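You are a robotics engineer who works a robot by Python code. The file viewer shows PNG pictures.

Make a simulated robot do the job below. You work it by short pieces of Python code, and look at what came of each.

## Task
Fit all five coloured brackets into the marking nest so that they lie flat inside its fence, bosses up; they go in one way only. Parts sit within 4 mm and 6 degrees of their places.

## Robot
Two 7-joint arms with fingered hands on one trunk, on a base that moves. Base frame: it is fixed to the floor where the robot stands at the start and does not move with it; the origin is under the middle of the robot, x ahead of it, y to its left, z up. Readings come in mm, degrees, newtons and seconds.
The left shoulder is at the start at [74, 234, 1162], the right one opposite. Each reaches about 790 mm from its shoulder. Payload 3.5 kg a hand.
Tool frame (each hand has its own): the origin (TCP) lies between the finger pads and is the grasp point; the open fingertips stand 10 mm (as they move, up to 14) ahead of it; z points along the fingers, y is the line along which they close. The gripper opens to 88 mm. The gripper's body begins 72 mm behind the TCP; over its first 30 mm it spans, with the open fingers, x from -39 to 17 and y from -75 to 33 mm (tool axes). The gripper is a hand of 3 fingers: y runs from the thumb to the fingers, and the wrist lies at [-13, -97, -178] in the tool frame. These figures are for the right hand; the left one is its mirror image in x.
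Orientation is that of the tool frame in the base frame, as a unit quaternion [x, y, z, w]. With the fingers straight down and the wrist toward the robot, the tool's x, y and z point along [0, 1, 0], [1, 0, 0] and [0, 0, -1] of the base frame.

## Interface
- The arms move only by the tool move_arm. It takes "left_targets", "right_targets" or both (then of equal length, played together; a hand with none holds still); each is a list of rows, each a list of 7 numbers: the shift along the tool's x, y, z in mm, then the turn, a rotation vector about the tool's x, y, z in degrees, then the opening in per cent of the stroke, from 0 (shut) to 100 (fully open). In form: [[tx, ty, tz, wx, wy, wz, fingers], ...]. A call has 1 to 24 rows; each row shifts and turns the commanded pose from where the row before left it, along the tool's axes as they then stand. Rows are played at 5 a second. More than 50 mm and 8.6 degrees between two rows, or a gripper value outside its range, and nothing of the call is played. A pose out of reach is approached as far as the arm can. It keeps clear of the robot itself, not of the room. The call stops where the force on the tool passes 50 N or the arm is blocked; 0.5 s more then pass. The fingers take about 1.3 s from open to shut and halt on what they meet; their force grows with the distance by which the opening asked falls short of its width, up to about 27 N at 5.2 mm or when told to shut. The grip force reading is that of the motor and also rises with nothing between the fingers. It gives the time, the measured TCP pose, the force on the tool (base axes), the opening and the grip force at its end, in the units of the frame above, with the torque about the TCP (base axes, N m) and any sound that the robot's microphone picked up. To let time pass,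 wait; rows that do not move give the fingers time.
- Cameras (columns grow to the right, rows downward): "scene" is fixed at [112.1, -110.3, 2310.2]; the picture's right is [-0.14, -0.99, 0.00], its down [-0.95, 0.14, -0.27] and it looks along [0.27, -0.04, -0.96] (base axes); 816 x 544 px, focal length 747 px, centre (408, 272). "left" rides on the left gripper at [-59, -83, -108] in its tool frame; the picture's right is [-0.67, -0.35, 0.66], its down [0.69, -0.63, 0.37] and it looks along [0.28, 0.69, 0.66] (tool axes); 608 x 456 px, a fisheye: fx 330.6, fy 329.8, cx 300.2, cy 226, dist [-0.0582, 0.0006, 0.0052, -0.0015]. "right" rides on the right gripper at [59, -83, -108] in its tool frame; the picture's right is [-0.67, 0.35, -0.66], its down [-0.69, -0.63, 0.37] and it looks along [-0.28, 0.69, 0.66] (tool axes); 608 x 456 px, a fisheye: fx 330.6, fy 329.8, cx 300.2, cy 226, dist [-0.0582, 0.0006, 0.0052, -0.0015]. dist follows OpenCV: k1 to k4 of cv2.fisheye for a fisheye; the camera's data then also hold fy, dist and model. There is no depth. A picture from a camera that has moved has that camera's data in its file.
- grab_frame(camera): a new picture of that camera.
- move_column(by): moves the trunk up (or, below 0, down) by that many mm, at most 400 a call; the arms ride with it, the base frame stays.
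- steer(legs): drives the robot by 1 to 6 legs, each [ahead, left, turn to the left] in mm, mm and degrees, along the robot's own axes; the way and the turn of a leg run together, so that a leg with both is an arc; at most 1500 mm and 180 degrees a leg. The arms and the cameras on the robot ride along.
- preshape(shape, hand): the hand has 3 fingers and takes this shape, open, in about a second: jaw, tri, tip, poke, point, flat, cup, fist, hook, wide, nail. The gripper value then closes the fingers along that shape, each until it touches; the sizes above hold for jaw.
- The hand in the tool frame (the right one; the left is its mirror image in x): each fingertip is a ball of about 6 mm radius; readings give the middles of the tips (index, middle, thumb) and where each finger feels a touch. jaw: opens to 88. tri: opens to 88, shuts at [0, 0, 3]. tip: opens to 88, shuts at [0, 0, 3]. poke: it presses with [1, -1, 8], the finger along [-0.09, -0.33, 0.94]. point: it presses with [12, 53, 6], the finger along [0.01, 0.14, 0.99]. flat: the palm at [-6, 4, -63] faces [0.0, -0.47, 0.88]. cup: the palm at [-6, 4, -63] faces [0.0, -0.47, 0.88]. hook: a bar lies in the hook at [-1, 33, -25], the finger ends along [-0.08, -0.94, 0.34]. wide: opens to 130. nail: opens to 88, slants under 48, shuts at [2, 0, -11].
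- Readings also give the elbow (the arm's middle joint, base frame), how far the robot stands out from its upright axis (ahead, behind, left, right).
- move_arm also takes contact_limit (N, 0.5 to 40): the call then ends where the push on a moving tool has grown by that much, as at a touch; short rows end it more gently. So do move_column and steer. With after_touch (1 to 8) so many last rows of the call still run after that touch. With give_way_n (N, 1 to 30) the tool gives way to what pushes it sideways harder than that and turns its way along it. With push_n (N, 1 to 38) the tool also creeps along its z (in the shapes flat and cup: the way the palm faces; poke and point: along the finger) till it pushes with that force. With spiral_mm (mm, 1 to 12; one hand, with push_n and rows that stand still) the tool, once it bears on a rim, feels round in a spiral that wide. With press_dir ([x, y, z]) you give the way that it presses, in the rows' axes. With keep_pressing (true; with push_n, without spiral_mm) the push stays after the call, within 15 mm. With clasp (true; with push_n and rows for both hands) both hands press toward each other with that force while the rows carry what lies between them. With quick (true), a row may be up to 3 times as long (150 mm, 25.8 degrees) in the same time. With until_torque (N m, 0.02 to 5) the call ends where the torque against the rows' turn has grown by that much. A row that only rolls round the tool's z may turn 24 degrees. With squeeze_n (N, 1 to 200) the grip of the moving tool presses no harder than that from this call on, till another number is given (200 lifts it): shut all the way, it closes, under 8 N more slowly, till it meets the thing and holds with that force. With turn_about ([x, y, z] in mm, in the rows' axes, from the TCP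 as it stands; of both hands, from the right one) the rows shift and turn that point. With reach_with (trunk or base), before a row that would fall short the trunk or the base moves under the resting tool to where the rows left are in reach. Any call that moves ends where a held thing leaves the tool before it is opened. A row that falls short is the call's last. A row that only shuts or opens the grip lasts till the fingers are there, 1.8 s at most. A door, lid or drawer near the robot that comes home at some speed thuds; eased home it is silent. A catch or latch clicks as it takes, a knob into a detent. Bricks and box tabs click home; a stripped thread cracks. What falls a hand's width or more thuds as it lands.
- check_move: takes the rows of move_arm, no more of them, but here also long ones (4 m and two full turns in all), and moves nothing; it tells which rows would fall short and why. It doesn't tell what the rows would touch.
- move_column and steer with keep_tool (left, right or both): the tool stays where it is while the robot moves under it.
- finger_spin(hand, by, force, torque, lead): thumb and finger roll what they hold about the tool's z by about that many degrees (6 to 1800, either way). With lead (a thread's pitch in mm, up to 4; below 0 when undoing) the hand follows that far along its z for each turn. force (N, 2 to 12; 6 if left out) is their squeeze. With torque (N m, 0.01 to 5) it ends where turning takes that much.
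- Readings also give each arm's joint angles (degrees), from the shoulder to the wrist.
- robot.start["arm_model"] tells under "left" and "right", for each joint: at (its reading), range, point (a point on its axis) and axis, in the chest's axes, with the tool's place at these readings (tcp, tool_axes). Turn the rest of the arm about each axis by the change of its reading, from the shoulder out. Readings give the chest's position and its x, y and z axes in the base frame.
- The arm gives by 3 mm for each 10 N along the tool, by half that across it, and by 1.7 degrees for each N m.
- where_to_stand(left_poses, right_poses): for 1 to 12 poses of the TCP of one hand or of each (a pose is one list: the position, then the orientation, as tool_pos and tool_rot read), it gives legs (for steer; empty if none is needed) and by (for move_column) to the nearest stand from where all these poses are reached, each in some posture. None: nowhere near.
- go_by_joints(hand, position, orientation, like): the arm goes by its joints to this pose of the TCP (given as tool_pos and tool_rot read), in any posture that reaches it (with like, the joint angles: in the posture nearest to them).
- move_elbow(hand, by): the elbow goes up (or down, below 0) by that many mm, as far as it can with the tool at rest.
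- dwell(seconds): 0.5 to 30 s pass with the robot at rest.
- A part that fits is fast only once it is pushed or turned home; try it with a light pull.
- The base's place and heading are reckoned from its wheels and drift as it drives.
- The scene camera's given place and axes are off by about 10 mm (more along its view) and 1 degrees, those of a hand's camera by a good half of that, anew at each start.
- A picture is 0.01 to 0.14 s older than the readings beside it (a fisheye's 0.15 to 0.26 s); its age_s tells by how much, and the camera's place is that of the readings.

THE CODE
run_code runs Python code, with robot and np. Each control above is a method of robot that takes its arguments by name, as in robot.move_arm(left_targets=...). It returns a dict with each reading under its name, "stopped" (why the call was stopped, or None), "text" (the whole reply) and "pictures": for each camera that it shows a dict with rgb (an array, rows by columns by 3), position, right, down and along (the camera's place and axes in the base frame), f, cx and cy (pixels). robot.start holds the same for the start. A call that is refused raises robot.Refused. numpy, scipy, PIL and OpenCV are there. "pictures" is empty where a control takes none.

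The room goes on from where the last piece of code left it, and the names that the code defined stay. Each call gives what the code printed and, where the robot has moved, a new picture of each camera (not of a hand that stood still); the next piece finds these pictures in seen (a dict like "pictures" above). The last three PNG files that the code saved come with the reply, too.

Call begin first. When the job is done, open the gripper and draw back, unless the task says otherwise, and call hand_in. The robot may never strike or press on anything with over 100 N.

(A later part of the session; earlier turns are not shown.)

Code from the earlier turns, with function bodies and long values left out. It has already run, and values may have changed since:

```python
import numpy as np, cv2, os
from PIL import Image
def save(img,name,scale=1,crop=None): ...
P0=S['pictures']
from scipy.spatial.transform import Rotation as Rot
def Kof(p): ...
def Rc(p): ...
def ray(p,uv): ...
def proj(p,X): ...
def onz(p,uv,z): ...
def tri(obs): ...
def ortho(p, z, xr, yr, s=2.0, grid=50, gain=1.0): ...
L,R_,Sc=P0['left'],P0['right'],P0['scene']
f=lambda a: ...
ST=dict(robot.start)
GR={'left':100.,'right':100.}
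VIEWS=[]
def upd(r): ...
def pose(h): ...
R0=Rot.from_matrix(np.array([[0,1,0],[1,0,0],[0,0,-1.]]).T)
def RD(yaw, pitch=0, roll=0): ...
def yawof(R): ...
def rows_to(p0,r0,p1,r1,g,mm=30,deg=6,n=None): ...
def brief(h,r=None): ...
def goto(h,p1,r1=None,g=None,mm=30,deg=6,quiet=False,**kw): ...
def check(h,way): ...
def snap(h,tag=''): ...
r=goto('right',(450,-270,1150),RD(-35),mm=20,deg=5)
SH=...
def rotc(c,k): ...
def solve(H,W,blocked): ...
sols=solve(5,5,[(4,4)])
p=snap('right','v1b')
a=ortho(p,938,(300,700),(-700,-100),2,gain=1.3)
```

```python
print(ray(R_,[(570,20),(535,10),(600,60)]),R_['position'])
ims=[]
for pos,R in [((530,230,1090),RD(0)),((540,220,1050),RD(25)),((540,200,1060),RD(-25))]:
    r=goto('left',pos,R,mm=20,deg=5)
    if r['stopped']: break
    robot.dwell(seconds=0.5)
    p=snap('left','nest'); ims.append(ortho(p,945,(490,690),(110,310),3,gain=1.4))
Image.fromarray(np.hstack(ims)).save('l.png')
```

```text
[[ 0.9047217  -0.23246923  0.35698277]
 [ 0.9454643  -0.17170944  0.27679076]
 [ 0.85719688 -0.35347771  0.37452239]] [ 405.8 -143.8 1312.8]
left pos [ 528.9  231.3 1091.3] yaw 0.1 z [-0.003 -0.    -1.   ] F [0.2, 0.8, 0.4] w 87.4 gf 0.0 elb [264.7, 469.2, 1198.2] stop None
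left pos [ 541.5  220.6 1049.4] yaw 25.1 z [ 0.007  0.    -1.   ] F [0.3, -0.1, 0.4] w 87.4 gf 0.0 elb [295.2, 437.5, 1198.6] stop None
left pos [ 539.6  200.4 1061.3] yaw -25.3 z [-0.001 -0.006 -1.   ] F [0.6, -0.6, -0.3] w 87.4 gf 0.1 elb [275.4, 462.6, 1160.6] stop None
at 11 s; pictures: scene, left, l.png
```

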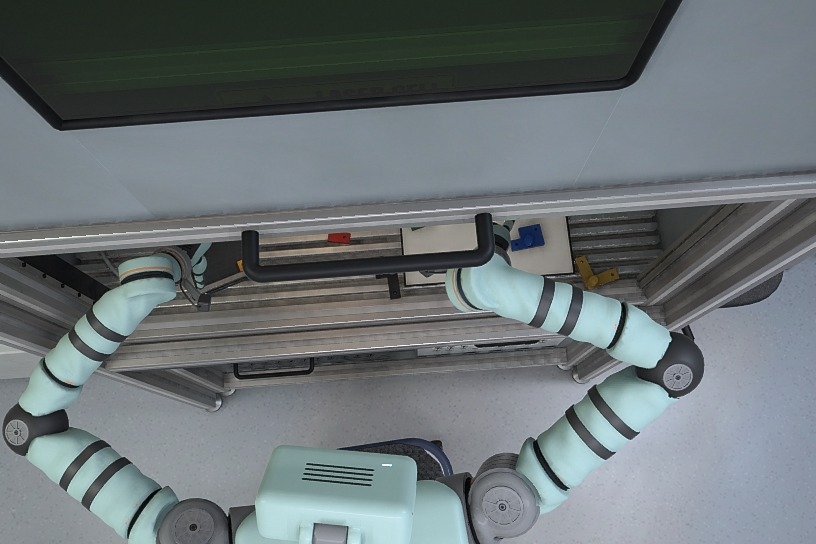

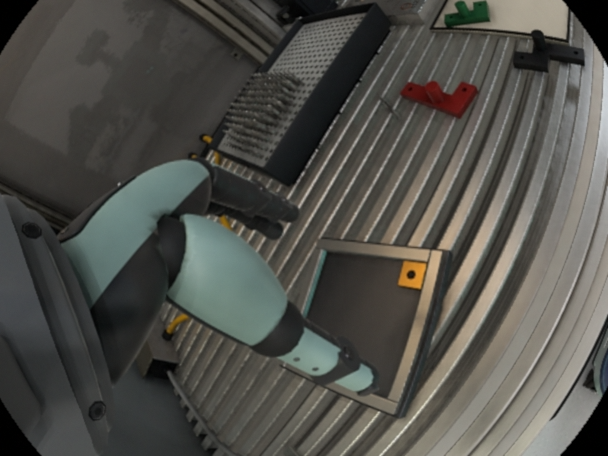

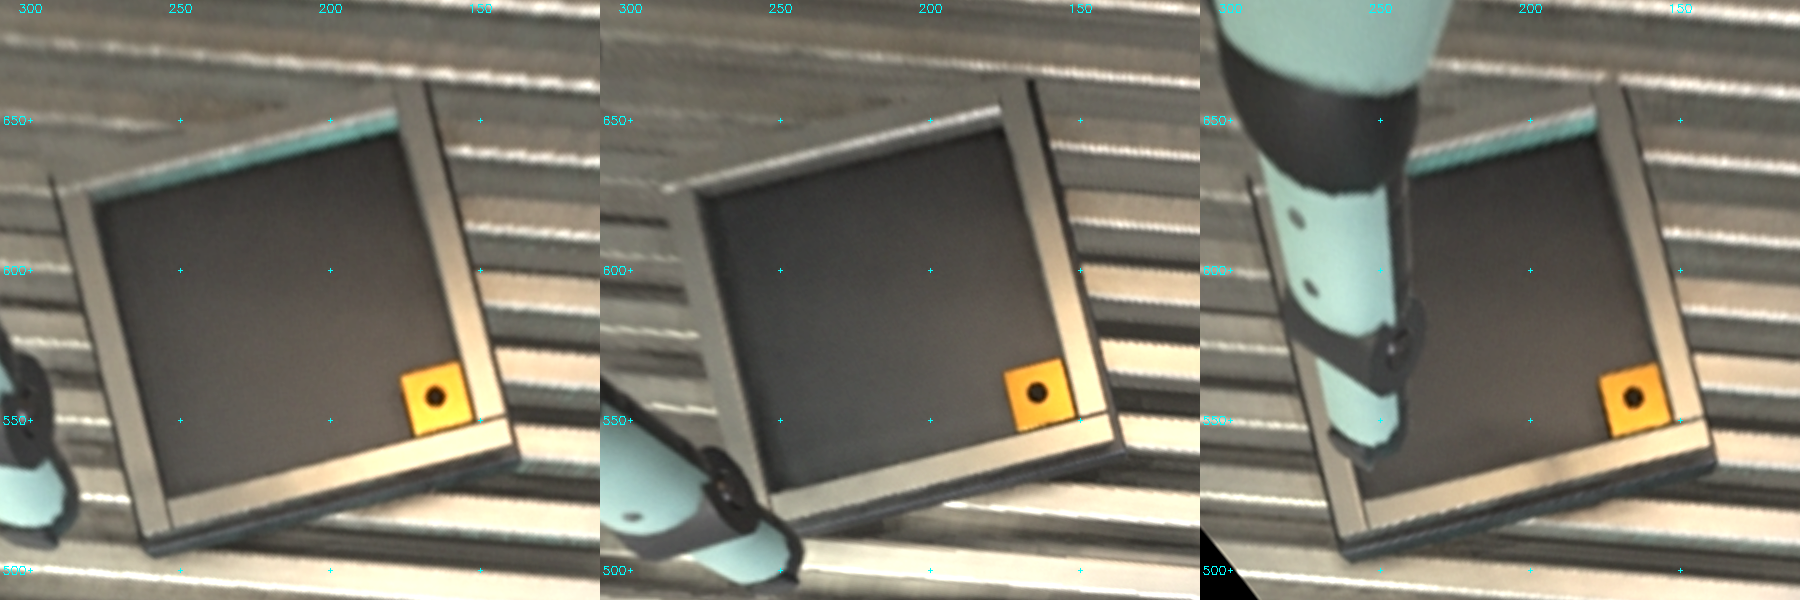

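```python
def tour(h,poses,tag):
    out=[]
    for pos,R in poses:
        r=goto(h,pos,R,mm=25,deg=6)
        if r['stopped']: break
        upd(robot.dwell(seconds=0.5))
        out.append(snap(h,tag))
    return out
def sheet(ps,name,cols=3):
    ims=[p['rgb'] if isinstance(p,dict) else p for p in ps]
    while len(ims)%cols: ims.append(np.zeros_like(ims[0]))
    Image.fromarray(np.vstack([np.hstack(ims[i:i+cols]) for i in range(0,len(ims),cols)])).save(name)
vl=tour('left',[((540,120,1060),RD(-50)),((560,60,1060),RD(-20)),((520,100,1100),RD(10,-15)),((520,200,1060),RD(-5,-20,-10)),((470,200,1140),RD(0))],'cal')
sheet(vl,'l.png')
vr=tour('right',[((500,-330,1080),RD(-20,-15)),((520,-340,1060),RD(0)),((500,-280,1070),RD(35)),((550,-200,1060),RD(-25)),((520,-130,1080),RD(15,-15,10)),((520,-120,1060),RD(55))],'cal')
sheet(vr,'r.png')
```

```text
left pos [ 540.8  119.4 1059.2] yaw -49.9 z [-0.005  0.002 -1.   ] F [0.0, -0.3, 0.0] w 87.4 gf 0.0 elb [318.2, 414.0, 1138.8] stop None
left pos [ 558.5   59.4 1059.9] yaw -19.8 z [ 0.004 -0.002 -1.   ] F [-0.7, -1.1, -0.3] w 87.4 gf 0.1 elb [351.1, 361.5, 1172.4] stop None
left pos [ 520.1  101.2 1100.1] yaw 9.9 z [-0.254 -0.046 -0.966] F [-0.2, -0.3, 0.8] w 87.4 gf 0.2 elb [337.4, 358.1, 1250.7] stop None
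left pos [ 519.5  199.6 1060.5] yaw -4.8 z [-0.347 -0.142 -0.927] F [0.0, -0.3, 0.5] w 87.4 gf 0.0 elb [292.3, 442.1, 1186.3] stop None
left pos [ 470.5  201.3 1140.6] yaw -0.2 z [ 0.004 -0.001 -1.   ] F [0.2, 0.2, 0.5] w 87.4 gf 0.0 elb [252.7, 463.8, 1240.4] stop None
right pos [ 498.9 -331.3 1077.9] yaw -20.1 z [-0.248  0.085 -0.965] F [0.1, -0.6, -0.1] w 87.4 gf 0.0 elb [212.8, -488.3, 1246.4] stop None
right pos [ 519.4 -341.2 1061. ] yaw 0.2 z [-0.004 -0.001 -1.   ] F [0.6, 0.0, 0.3] w 87.4 gf 0.1 elb [179.5, -509.0, 1233.8] stop None
right pos [ 507.9 -305.7 1065.2] yaw 19.1 z [ 0.004  0.002 -1.   ] F [-0.6, -1.4, -0.3] w 87.4 gf 0.0 elb [173.6, -502.8, 1255.1] stop None
right pos [ 550.7 -200.1 1059.8] yaw -24.8 z [-0.005 -0.003 -1.   ] F [0.7, -0.2, -0.1] w 87.4 gf 0.0 elb [295.7, -409.4, 1274.6] stop None
right pos [ 520.  -128.9 1079.6] yaw 15.0 z [-0.289  0.105 -0.951] F [-0.6, 0.1, 0.7] w 87.4 gf 0.1 elb [301.5, -410.8, 1254.6] stop None
right pos [ 520.2 -125.1 1070.2] yaw 36.0 z [-0.149  0.02  -0.989] F [-0.4, 0.6, -0.3] w 87.4 gf 0.1 elb [287.2, -413.8, 1280.6] stop None
at 34 s; pictures: scene, right, left, l.png, r.png
```

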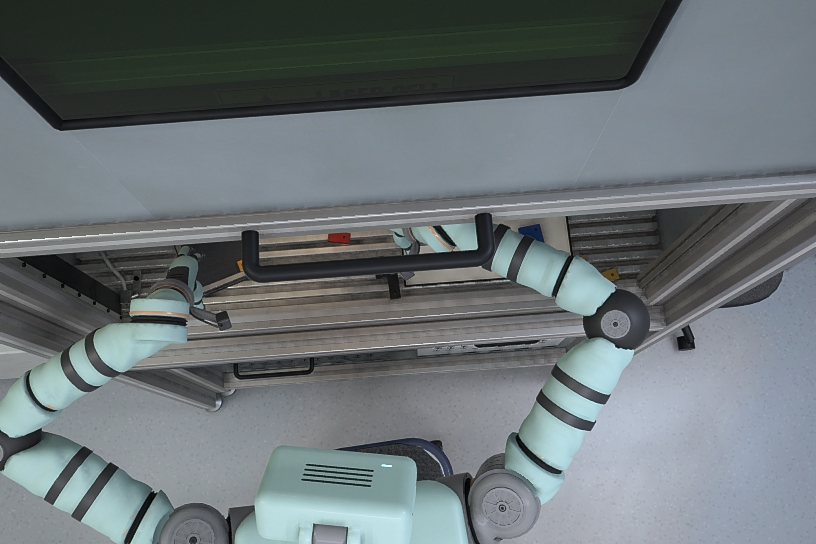

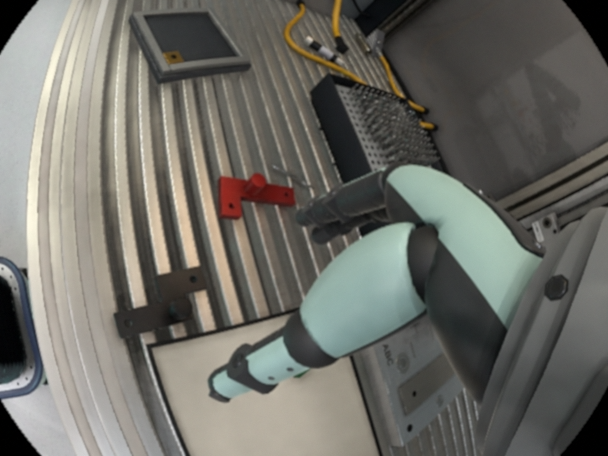

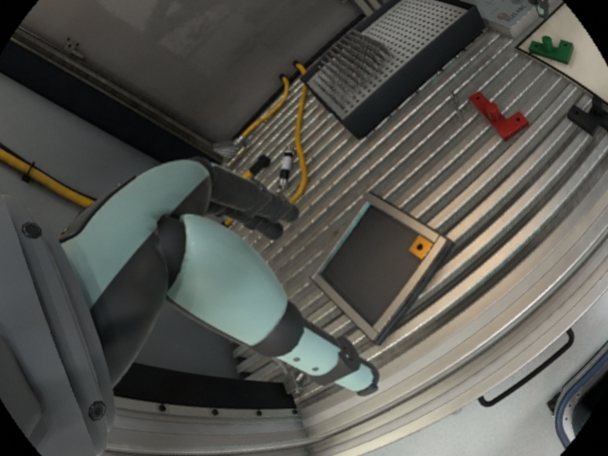

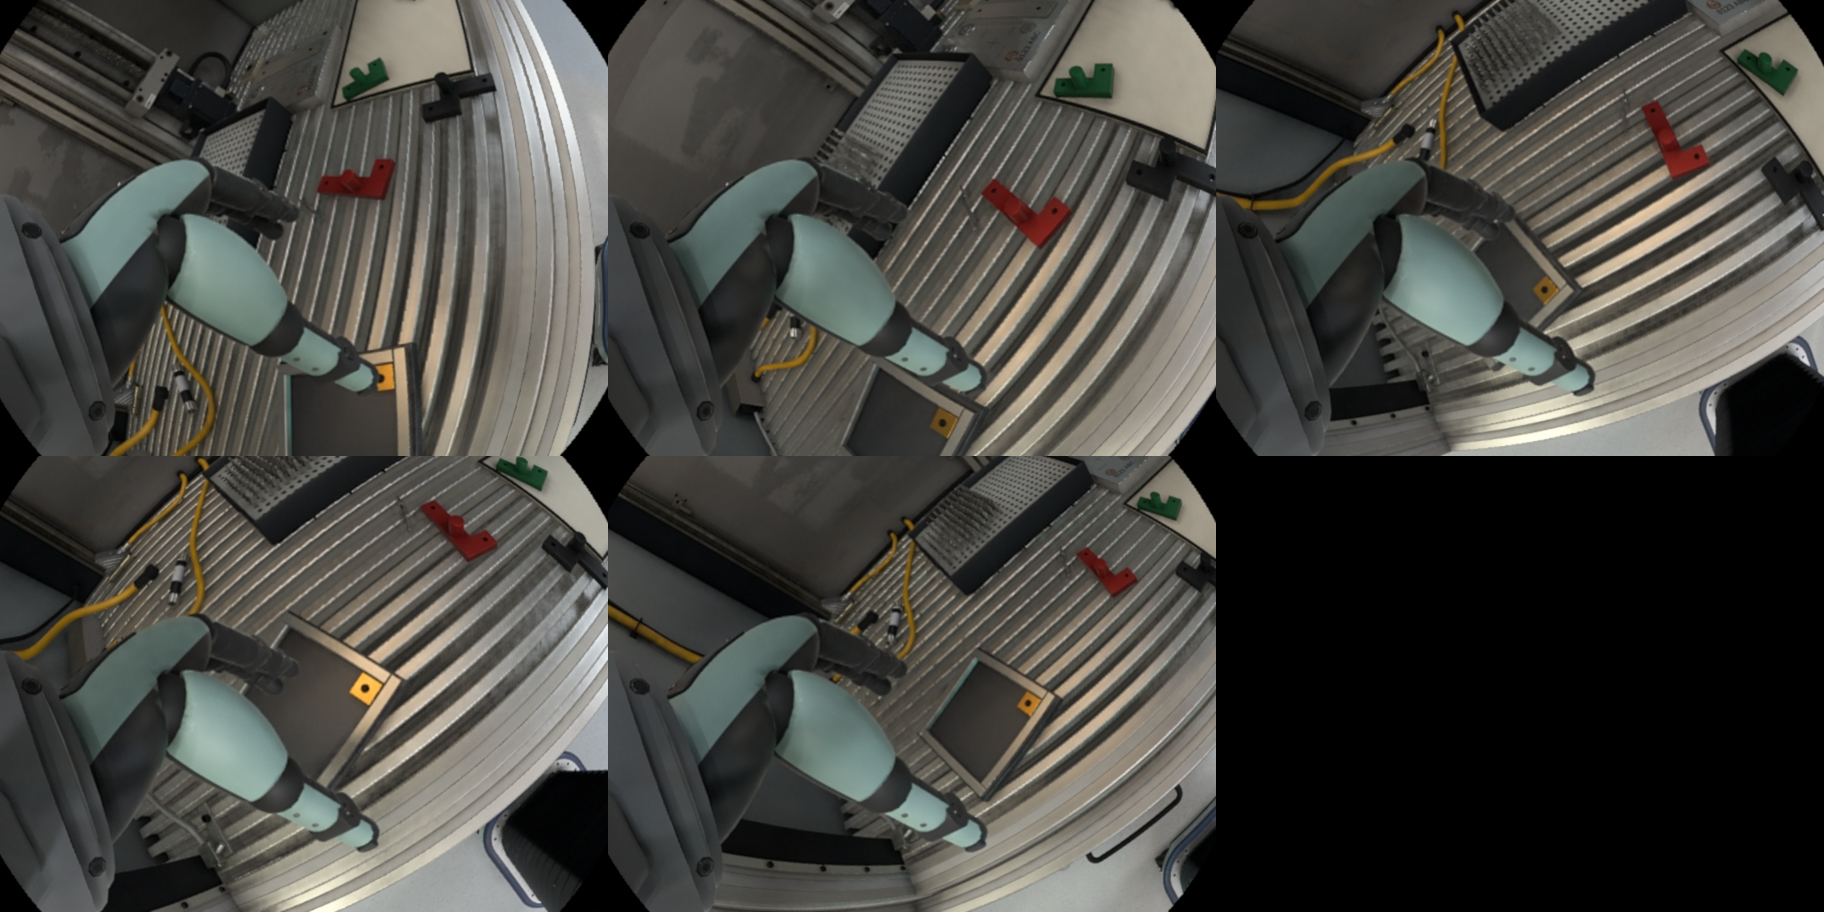

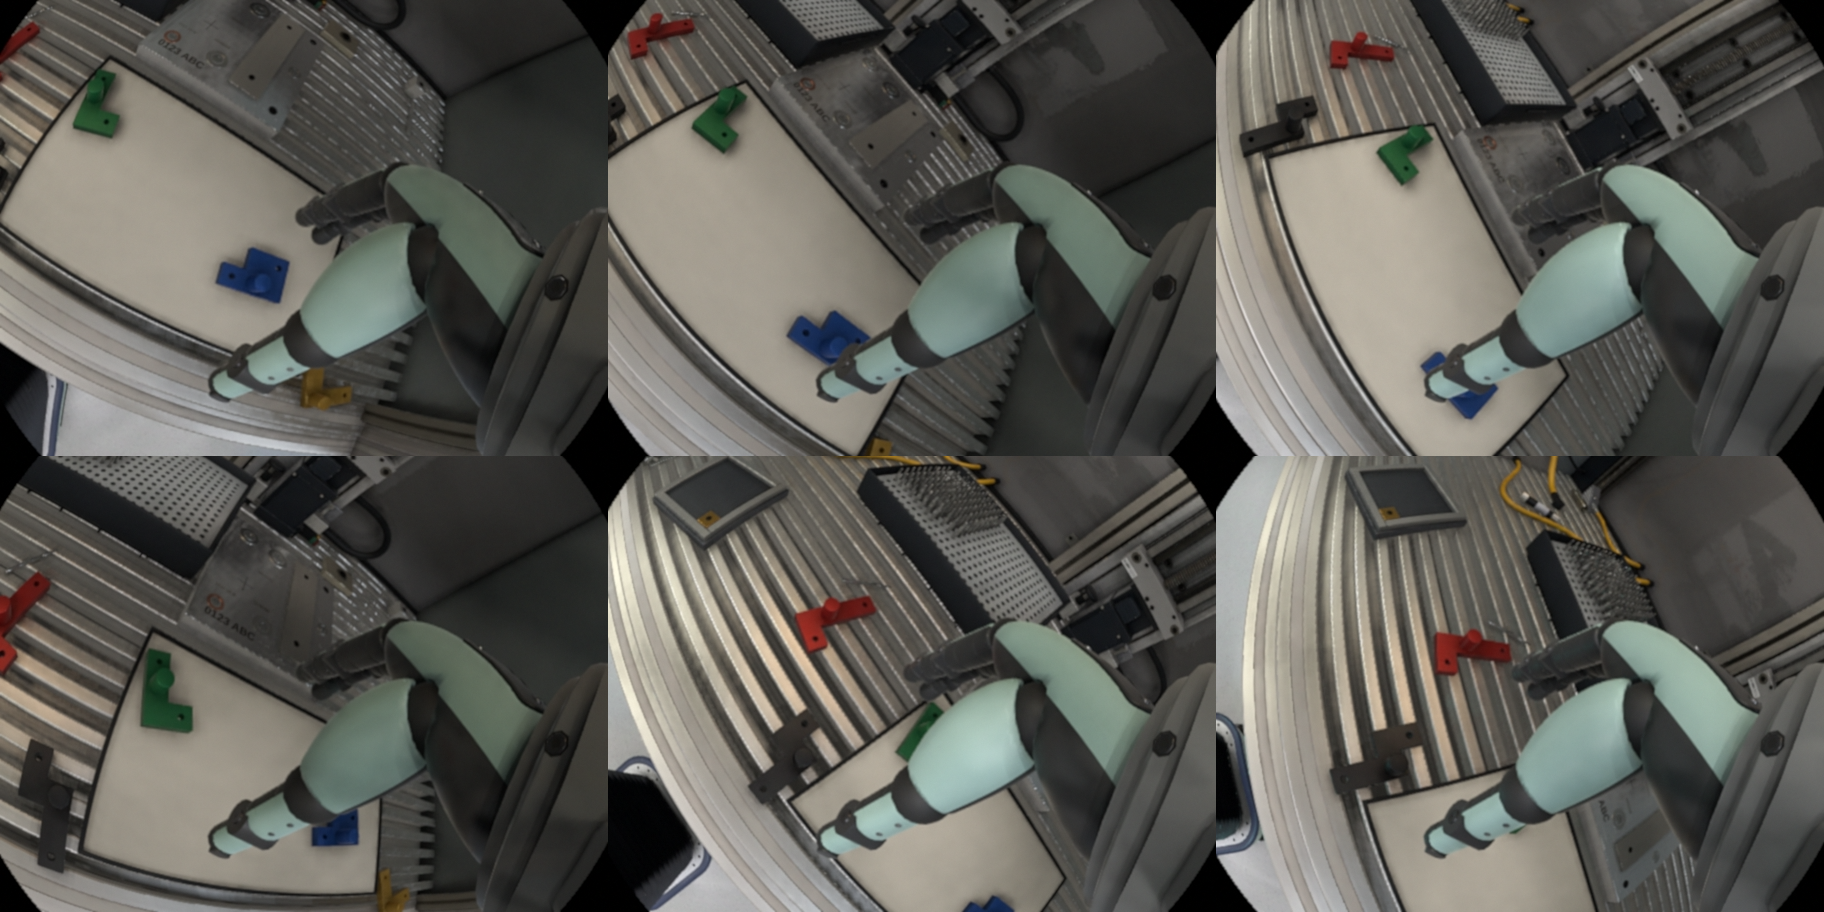

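```python
from scipy import ndimage as ndi
from scipy.optimize import least_squares
PTS={'orange':(558,165,946),'red1':(646,-23,939),'red2':(579,-27,939),'green1':(632,-156,941),'green2':(594,-185,941),'black1':(523,-85,939),'black2':(460,-105,939),'blue1':(519,-347,941),'blue2':(541,-389,941),'yel1':(461,-455,939),'yel2':(425,-505,939)}
def patch(p,X,half=12,s=4):
    g=np.arange(-half*s,half*s+1)/s
    A,B=np.meshgrid(-g,-g,indexing='ij')
    W=np.stack([X[0]+A,X[1]+B,np.full_like(A,X[2])],-1)
    uv=proj(p,W).astype(np.float32)
    return cv2.remap(np.ascontiguousarray(p['rgb']),uv[...,0],uv[...,1],cv2.INTER_CUBIC),W,uv
def findhole(p,X,name,rad=9):
    im,W,uv=patch(p,X,half=rad+6)
    c=uv[uv.shape[0]//2,uv.shape[1]//2]
    if not(8<c[0]<600 and 8<c[1]<448): return None,im
    v=im.astype(float).max(2)
    ring=ndi.median_filter(v[::2,::2],size=19); ring=cv2.resize(ring,v.shape[::-1])
    d=(ring-ndi.gaussian_filter(v,4))/(ring+10)
    n=v.shape[0]//2; yy,xx=np.mgrid[:v.shape[0],:v.shape[1]]
    d[np.hypot(yy-n,xx-n)>rad*4]=-1
    i,j=np.unravel_index(d.argmax(),d.shape); sc=d.max()
    for it in range(5):
        rr=np.hypot(yy-i,xx-j); m=(rr>17)&(rr<25)
        bg=np.median(v[m]); w=np.clip(bg*0.92-v,0,None)*(rr<17)
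        if w.sum()<=0: return None,im
        i=(w*yy).sum()/w.sum(); j=(w*xx).sum()/w.sum()
    col=np.median(im[m].astype(float),0); r,g,b=col; sd=v[m].std()/bg
    ok={'ora':r>1.8*b and g>1.3*b,'yel':r>1.8*b and g>1.3*b,'red':r>2*g,'gre':g>1.7*r and g>1.4*b,'blu':b>1.7*r,'bla':col.max()<80}[name[:3]] and sc>0.15 and sd<0.16
    im=im.copy(); cv2.drawMarker(im,(int(round(j)),int(round(i))),(0,255,0) if ok else (255,0,255),cv2.MARKER_CROSS,7,1)
    if not ok: return None,im
    Xw=np.array([X[0]-(i-n)/4,X[1]-(j-n)/4,X[2]])
    return proj(p,Xw),im
OBS=[];rowsim=[]
for vi,p in enumerate(VIEWS):
    row=[]
    for n,X in PTS.items():
        uv,im=findhole(p,X,n); row.append(cv2.resize(im,(80,80)))
        if uv is not None: OBS.append((vi,n,uv))
    rowsim.append(np.vstack(row))
Image.fromarray(np.hstack(rowsim)).save('s.png'); print(len(OBS),[(i,p['hand'][0]) for i,p in enumerate(VIEWS)])
```

```text
83 [(0, 'l'), (1, 'r'), (2, 'r'), (3, 'r'), (4, 'l'), (5, 'l'), (6, 'l'), (7, 'l'), (8, 'l'), (9, 'l'), (10, 'l'), (11, 'l'), (12, 'r'), (13, 'r'), (14, 'r'), (15, 'r'), (16, 'r'), (17, 'r')]
at 34 s; pictures: s.png
```

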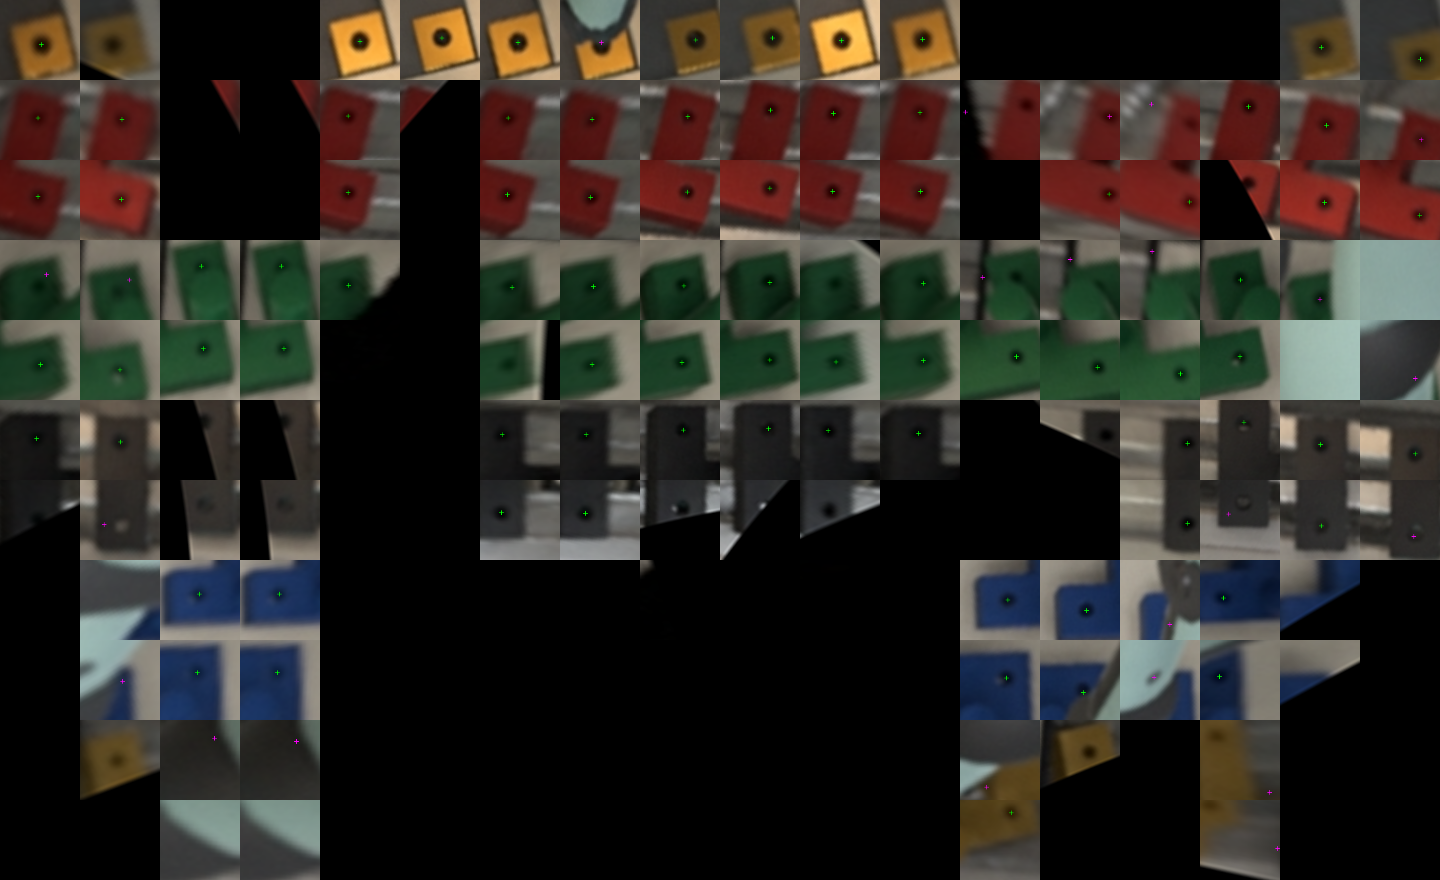

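```python
CAL={'left':np.zeros(6),'right':np.zeros(6)}
def cal(p,c=None):
    if c is None: c=CAL[p['hand']]
    q=dict(p); M=Rc(p); q['position']=p['position']+M@c[:3]
    M=M@Rot.from_rotvec(np.radians(c[3:6])).as_matrix(); q['right'],q['down'],q['along']=M.T
    if len(c)>6: q['f']=p['f']*(1+c[6]/100); q['fy']=p['fy']*(1+c[6]/100)
    return q
def ba(OBS,perview=False,verbose=True):
    names=[n for n in PTS if sum(o[1]==n for o in OBS)>=2]; O=[o for o in OBS if o[1] in names]
    vs=sorted({o[0] for o in O}); nv=len(vs) if perview else 0
    def res(x,full=True):
        C={'left':x[:6],'right':x[6:12]}; P=x[12:12+3*len(names)].reshape(-1,3); D=x[12+3*len(names):].reshape(-1,6)
        cams={v:cal(VIEWS[v],C[VIEWS[v]['hand']]+(D[i] if perview else 0)) for i,v in enumerate(vs)}
        r=np.concatenate([proj(cams[v],P[names.index(n)])-uv for v,n,uv in O])
        if not full: return r.reshape(-1,2)
        pri=[x[:12]/np.array([6,6,6,.7,.7,.7]*2)*0.4]
        if perview: pri.append((D/np.array([.6,.6,.6,.15,.15,.15])).ravel()*0.4)
        return np.concatenate([r]+pri)
    x0=np.concatenate([CAL['left'],CAL['right'],np.array([PTS[n] for n in names],float).ravel(),np.zeros(6*nv)])
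    s=least_squares(res,x0,loss='soft_l1',f_scale=0.6); r=res(s.x,False)
    if verbose:
        print('cal',s.x[:12].round(2)); 
        for i,n in enumerate(names): print(n,s.x[12+3*i:15+3*i].round(1))
        for v in vs:
            m=[o[0]==v for o in O]; print(v,VIEWS[v]['hand'],sum(m),r[m].mean(0).round(2),'rms',np.sqrt((r[m]**2).mean()).round(2), s.x[12+3*len(names):].reshape(-1,6)[vs.index(v)].round(2) if perview else '')
    return s,names
s,names=ba(OBS)
```

```text
cal [-3.35 -1.17 -3.31 -0.12  0.08 -0.14  6.31 -0.3  -1.43  0.    0.72 -0.91]
orange [561.8 165.6 939.6]
red1 [658.1 -28.6 929.9]
red2 [588.9 -33.  929.8]
green1 [ 637.4 -165.3  936.1]
green2 [ 599.5 -195.7  935.9]
black1 [530.2 -92.9 930.1]
black2 [ 464.2 -113.7  930.1]
blue1 [ 521.5 -360.3  939.6]
blue2 [ 545.4 -403.6  939.1]
0 left 5 [-0.   -0.22] rms 0.19 
1 right 4 [ 0.27 -0.57] rms 0.51 
2 right 4 [0.09 0.66] rms 0.61 
3 right 4 [0.07 0.65] rms 0.62 
4 left 4 [-0.13 -0.21] rms 0.35 
5 left 1 [ 0.42 -0.34] rms 0.38 
6 left 6 [0.08 0.3 ] rms 0.28 
7 left 6 [-0.24 -0.32] rms 0.32 
8 left 6 [-0.1  -0.32] rms 0.35 
9 left 6 [-0.22  0.13] rms 0.28 
10 left 5 [ 0.18 -0.02] rms 0.2 
11 left 6 [0.33 0.96] rms 0.75 
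12 right 3 [-0.85  0.09] rms 0.73 
13 right 4 [ 0.83 -0.32] rms 0.92 
14 right 4 [-0.93  0.6 ] rms 0.84 
15 right 6 [-0.29 -0.51] rms 0.5 
16 right 5 [0.36 0.39] rms 0.61 
17 right 3 [ 0.33 -0.59] rms 0.55
at 34 s; pictures: none, as the robot has not moved
```

```python
s2,names=ba(OBS,perview=True)
for i,p in enumerate(VIEWS):
    print(i,p['hand'],p['R'].inv().apply(p['position']-p['tcp']).round(2),p['R'].inv().apply(p['along']).round(4),p['age_s'])
```

```text
cal [-3.72  0.6  -2.61  0.    0.19 -0.35  8.39  1.13  0.17  0.15  0.23 -0.74]
orange [561.5 166.2 938.7]
red1 [658.2 -28.1 929.6]
red2 [589.  -32.6 929.4]
green1 [ 637.6 -164.8  936.2]
green2 [ 599.7 -195.6  935.5]
black1 [530.4 -92.7 929.7]
black2 [ 464.2 -114.4  929.6]
blue1 [ 522.4 -361.8  935.2]
blue2 [ 546.5 -405.3  934.2]
0 left 5 [-0.  0.] rms 0.08 [-0.06  0.06  0.   -0.01 -0.01  0.02]
1 right 4 [ 0.04 -0.01] rms 0.14 [ 0.17 -0.12  0.18  0.01  0.13  0.1 ]
2 right 4 [0.02 0.07] rms 0.24 [-0.1   0.21  0.44 -0.09  0.04 -0.06]
3 right 4 [0.01 0.08] rms 0.26 [-0.11  0.21  0.45 -0.08  0.03 -0.06]
4 left 4 [-0.   -0.02] rms 0.13 [-0.39  0.23 -0.17  0.03 -0.01  0.02]
5 left 1 [ 0.03 -0.06] rms 0.05 [ 0.1  -0.19 -0.03  0.04  0.03 -0.03]
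6 left 6 [0.   0.02] rms 0.11 [ 0.39 -0.04  0.18 -0.08  0.03 -0.04]
7 left 6 [ 0.   -0.02] rms 0.11 [-0.14 -0.17 -0.09  0.08 -0.   -0.  ]
8 left 6 [-0.   -0.01] rms 0.13 [-0.14 -0.08 -0.37  0.06 -0.02 -0.07]
9 left 6 [-0.01 -0.01] rms 0.11 [-0.02 -0.06  0.35  0.02 -0.04 -0.  ]
10 left 5 [0.01 0.  ] rms 0.11 [ 0.03 -0.12 -0.   -0.    0.01  0.03]
11 left 6 [0.   0.03] rms 0.13 [ 0.19  0.41  0.1  -0.16  0.02  0.05]
12 right 3 [-0.04 -0.02] rms 0.2 [-0.1  -0.07 -0.5   0.01 -0.11  0.09]
13 right 4 [ 0.02 -0.02] rms 0.2 [ 0.42  0.06 -0.29  0.04  0.03 -0.08]
14 right 4 [-0.03  0.03] rms 0.08 [-0.27  0.22 -0.03 -0.08 -0.1  -0.06]
15 right 6 [-0.02 -0.03] rms 0.17 [-0.32 -0.42 -0.19  0.08 -0.1   0.08]
16 right 5 [ 0.01 -0.01] rms 0.13 [ 0.32  0.15 -0.03  0.01  0.04 -0.06]
17 right 3 [ 0.01 -0.04] rms 0.05 [ 0.08 -0.28 -0.02  0.09  0.03  0.04]
0 left [ -58.18  -82.29 -107.57] [0.2853 0.6952 0.6597] 0.166
1 right [  58.17  -84.07 -107.86] [-0.2839  0.6933  0.6623] 0.226
2 right [  58.91  -80.64 -108.34] [-0.2849  0.6948  0.6604] 0.224
3 right [  58.91  -80.64 -108.34] [-0.2849  0.6948  0.6604] 0.224
4 left [ -59.78  -81.59 -107.57] [0.2851 0.6945 0.6606] 0.176
5 left [ -59.57  -83.85 -109.08] [0.2823 0.6951 0.6612] 0.165
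6 left [ -59.85  -81.35 -109.77] [0.2848 0.6927 0.6627] 0.162
7 left [ -59.25  -83.25 -109.03] [0.2885 0.6939 0.6598] 0.177
8 left [ -58.85  -82.26 -107.46] [0.2858 0.6956 0.6592] 0.176
9 left [ -61.65  -82.97 -109.2 ] [0.2876 0.6945 0.6595] 0.175
10 left [ -58.72  -82.64 -109.13] [0.2835 0.6968 0.6588] 0.173
11 left [ -60.74  -81.03 -109.43] [0.2867 0.6941 0.6603] 0.155
12 right [  57.35  -82.71 -108.66] [-0.2864  0.6937  0.6609] 0.213
13 right [  59.38  -83.29 -107.63] [-0.2844  0.6927  0.6628] 0.212
14 right [  57.64  -83.08 -108.34] [-0.2848  0.6951  0.6602] 0.231
15 right [  57.86  -82.66 -107.93] [-0.2862  0.6941  0.6604] 0.222
16 right [  58.53  -83.74 -107.19] [-0.2847  0.6942  0.661 ] 0.224
17 right [  58.68  -83.19 -107.94] [-0.285   0.6944  0.6607] 0.226
at 34 s; pictures: none, as the robot has not moved
```

```python
Mnom={'left':np.array([-59.3,-82.5,-108.4]),'right':np.array([58.6,-83,-108.])}
def meanmount(h):
    vs=[p for p in VIEWS if p['hand']==h]
    Rm=Rot.from_matrix([p['R'].inv().as_matrix()@Rc(p) for p in vs]).mean()
    return Rm
RM={h:meanmount(h) for h in('left','right')}
def campose(p):
    R=Rot.from_matrix(Rc(p))*RM[p['hand']].inv()
    return p['position']-R.apply(Mnom[p['hand']]),R
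T=[((530,230,1090),RD(0)),((540,220,1050),RD(25)),((540,200,1060),RD(-25)),((540,120,1060),RD(-50)),((560,60,1060),RD(-20)),((520,100,1100),RD(10,-15)),((520,200,1060),RD(-5,-20,-10)),((470,200,1140),RD(0))]
cp,cR=np.array([443.,197.5,1166.4]),RD(0)
mp,mR=np.array([443.0,197.1,1166.3]),VIEWS[0]['R']
for (tp,tR),p in zip(T,VIEWS[4:12]):
    cp=cp+cR.apply(mR.inv().apply(np.array(tp)-mp)); cR=cR*mR.inv()*tR
    mp,mR=p['tcp'],p['R']; a,b=campose(p)
    print('meas-cmd',(mp-cp).round(2),np.degrees((mR*cR.inv()).as_rotvec()).round(2),' cam-cmd',(a-cp).round(2),np.degrees((b*cR.inv()).as_rotvec()).round(2))
V0=VIEWS
V1=[]
for p in V0:
    q=dict(p); q['position']=p['tcp']+p['R'].apply(Mnom[p['hand']]); q['right'],q['down'],q['along']=(p['R']*RM[p['hand']]).as_matrix().T; V1.append(q)
VIEWS=V1; s3,_=ba(OBS); VIEWS=V0
print(s.cost,s3.cost)
```

```text
meas-cmd [-1.36  1.02  0.95] [0.   0.32 0.16]  cam-cmd [-0.49  0.46  0.04] [-0.06  0.33  0.18]
meas-cmd [-0.06  1.65  0.29] [ 0.01 -0.09  0.23]  cam-cmd [-0.9   0.53  0.84] [-0.04 -0.04 -0.02]
meas-cmd [-0.4   2.05  1.59] [-0.31 -0.02 -0.09]  cam-cmd [0.06 1.11 2.65] [-0.26  0.17 -0.12]
meas-cmd [0.27 1.54 1.12] [-0.17  0.28  0.04]  cam-cmd [0.03 2.53 1.85] [-0.11  0.2   0.2 ]
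meas-cmd [-1.08  0.65  1.  ] [-0.2   0.12  0.09]  cam-cmd [-0.55  0.99  0.2 ] [-0.2   0.04  0.08]
meas-cmd [-0.76  1.83  0.94] [-0.29  0.02 -0.08]  cam-cmd [-0.67 -0.2   1.99] [-0.15  0.04 -0.07]
meas-cmd [-1.23  1.63  0.94] [ 0.1  -0.11  0.03]  cam-cmd [-0.74  2.    1.6 ] [-0.05 -0.27  0.08]
meas-cmd [-0.68  2.07  0.55] [-0.06 -0.11 -0.13]  cam-cmd [0.68 0.8  1.6 ] [ 0.   -0.08 -0.09]
cal [-3.68  0.13 -4.6  -0.09 -0.03 -0.23  5.77  2.63 -0.72  0.47  0.51 -0.59]
orange [560.9 167.2 939.8]
red1 [656.9 -27.2 931. ]
red2 [588.1 -32.  930.1]
green1 [ 635.4 -162.4  938.3]
green2 [ 598.4 -194.1  936.4]
black1 [529.4 -91.7 930.5]
black2 [ 463.7 -113.   929.9]
blue1 [ 521.9 -360.2  934.2]
blue2 [ 546.1 -403.8  933.6]
0 left 5 [-0.53  0.63] rms 0.61 
1 right 4 [-0.39  0.55] rms 0.56 
2 right 4 [ 0.67 -0.22] rms 0.62 
3 right 4 [ 0.65 -0.23] rms 0.62 
4 left 4 [-0.32 -0.22] rms 0.41 
5 left 1 [0.51 0.51] rms 0.51 
6 left 6 [ 0.61 -0.37] rms 0.54 
7 left 6 [0.14 0.22] rms 0.24 
8 left 6 [-0.26  0.36] rms 0.44 
9 left 6 [ 0.5  -0.32] rms 0.48 
10 left 5 [-0.32 -0.75] rms 0.66 
11 left 6 [-0.12  0.14] rms 0.17 
12 right 3 [0.17 0.79] rms 0.68 
13 right 4 [-1.16 -0.51] rms 0.95 
14 right 4 [0.03 0.2 ] rms 0.29 
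15 right 6 [-0.13 -0.21] rms 0.45 
16 right 5 [-0.18  0.55] rms 0.52 
17 right 3 [ 0.43 -0.99] rms 0.84 
16.52667813720509 17.89000568994745
at 34 s; pictures: none, as the robot has not moved
```

```python
def fuse(p):
    a,b=campose(p); t=(a+p['tcp'])/2; R=Rot.concatenate([b,p['R']]).mean()
    q=dict(p); q['tcp_raw'],q['R_raw'],q['tcp'],q['R']=p['tcp'],p['R'],t,R
    q['position']=t+R.apply(Mnom[p['hand']]); q['right'],q['down'],q['along']=(R*RM[p['hand']]).as_matrix().T
    return q
VRAW=V0; VIEWS=[fuse(p) for p in V0]
s1,_=ba(OBS,verbose=False); print(s1.cost,s1.x[:12].round(2))
s2,names=ba(OBS,perview=True)
CAL['left']=s2.x[:6].copy();CAL['right']=s2.x[6:12].copy()
for i,n in enumerate(names): PTS[n]=s2.x[12+3*i:15+3*i].copy()
ims=[ortho(cal(VIEWS[i]),938.7,(505,675),(130,300),5,gain=1.5) for i in(5,10)]
Image.fromarray(np.hstack(ims)).save('l.png')
ims=[ortho(cal(VIEWS[i]),929.6,(560,680),(-80,40),5,gain=1.7) for i in(7,8,16)]+[ortho(cal(VIEWS[15]),935.5,(570,690),(-230,-110),5,gain=1.7),ortho(cal(VIEWS[12]),935.5,(480,600),(-440,-320),5,gain=1.7),ortho(cal(VIEWS[12]),929.6,(380,500),(-550,-430),5,gain=1.7)]
sheet(ims,'r.png')
```

```text
10.068322398890896 [-3.6  -0.62 -4.18 -0.13  0.01 -0.19  6.07  1.08 -1.24  0.25  0.63 -0.78]
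cal [-3.27  1.32 -2.79 -0.    0.08 -0.37  7.67  1.45  0.35  0.25  0.2  -0.73]
orange [560.8 166.9 938.8]
red1 [657.7 -27.2 929.5]
red2 [588.5 -31.8 929.1]
green1 [ 637.1 -163.7  936.1]
green2 [ 599.4 -194.7  935. ]
black1 [530.  -91.9 929.2]
black2 [ 463.9 -113.6  929. ]
blue1 [ 522.4 -361.1  934.3]
blue2 [ 546.6 -404.6  933.4]
0 left 5 [-0.01  0.01] rms 0.09 [-0.1   0.16  0.07 -0.05 -0.05  0.03]
1 right 4 [0.02 0.01] rms 0.17 [ 0.07 -0.02  0.06 -0.03  0.05  0.1 ]
2 right 4 [0.04 0.04] rms 0.25 [-0.01  0.04  0.55 -0.03  0.08 -0.01]
3 right 4 [0.04 0.05] rms 0.27 [-0.02  0.03  0.56 -0.02  0.08 -0.02]
4 left 4 [-0.01 -0.02] rms 0.11 [-0.31  0.15 -0.09  0.03 -0.02  0.01]
5 left 1 [ 0.06 -0.01] rms 0.04 [ 0.15 -0.03 -0.08  0.    0.04 -0.01]
6 left 6 [0.01 0.01] rms 0.11 [ 0.41 -0.2   0.16 -0.03  0.08 -0.03]
7 left 6 [ 0.01 -0.01] rms 0.12 [-0.06 -0.01 -0.19  0.03  0.02  0.02]
8 left 6 [-0.01  0.  ] rms 0.12 [-0.1   0.08 -0.13  0.02 -0.04 -0.02]
9 left 6 [-0.01 -0.01] rms 0.1 [ 0.04 -0.21  0.22  0.05 -0.01 -0.02]
10 left 5 [-0.   -0.02] rms 0.1 [-0.25 -0.12 -0.15  0.04 -0.02 -0.03]
11 left 6 [-0.    0.02] rms 0.12 [ 0.2   0.2   0.17 -0.1   0.    0.03]
12 right 3 [-0.02  0.  ] rms 0.2 [ 0.1   0.1  -0.51 -0.03 -0.03  0.03]
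13 right 4 [-0.01 -0.02] rms 0.19 [ 0.03  0.01 -0.36  0.04 -0.06 -0.05]
14 right 4 [-0.02  0.02] rms 0.07 [-0.15  0.2   0.03 -0.06 -0.04 -0.05]
15 right 6 [-0.01 -0.02] rms 0.17 [-0.19 -0.22 -0.27  0.04 -0.09  0.06]
16 right 5 [-0. -0.] rms 0.13 [ 0.14  0.19 -0.02 -0.01 -0.01 -0.05]
17 right 3 [ 0.01 -0.05] rms 0.09 [ 0.09 -0.35  0.03  0.13  0.03 -0.03]
at 34 s; pictures: l.png, r.png
```

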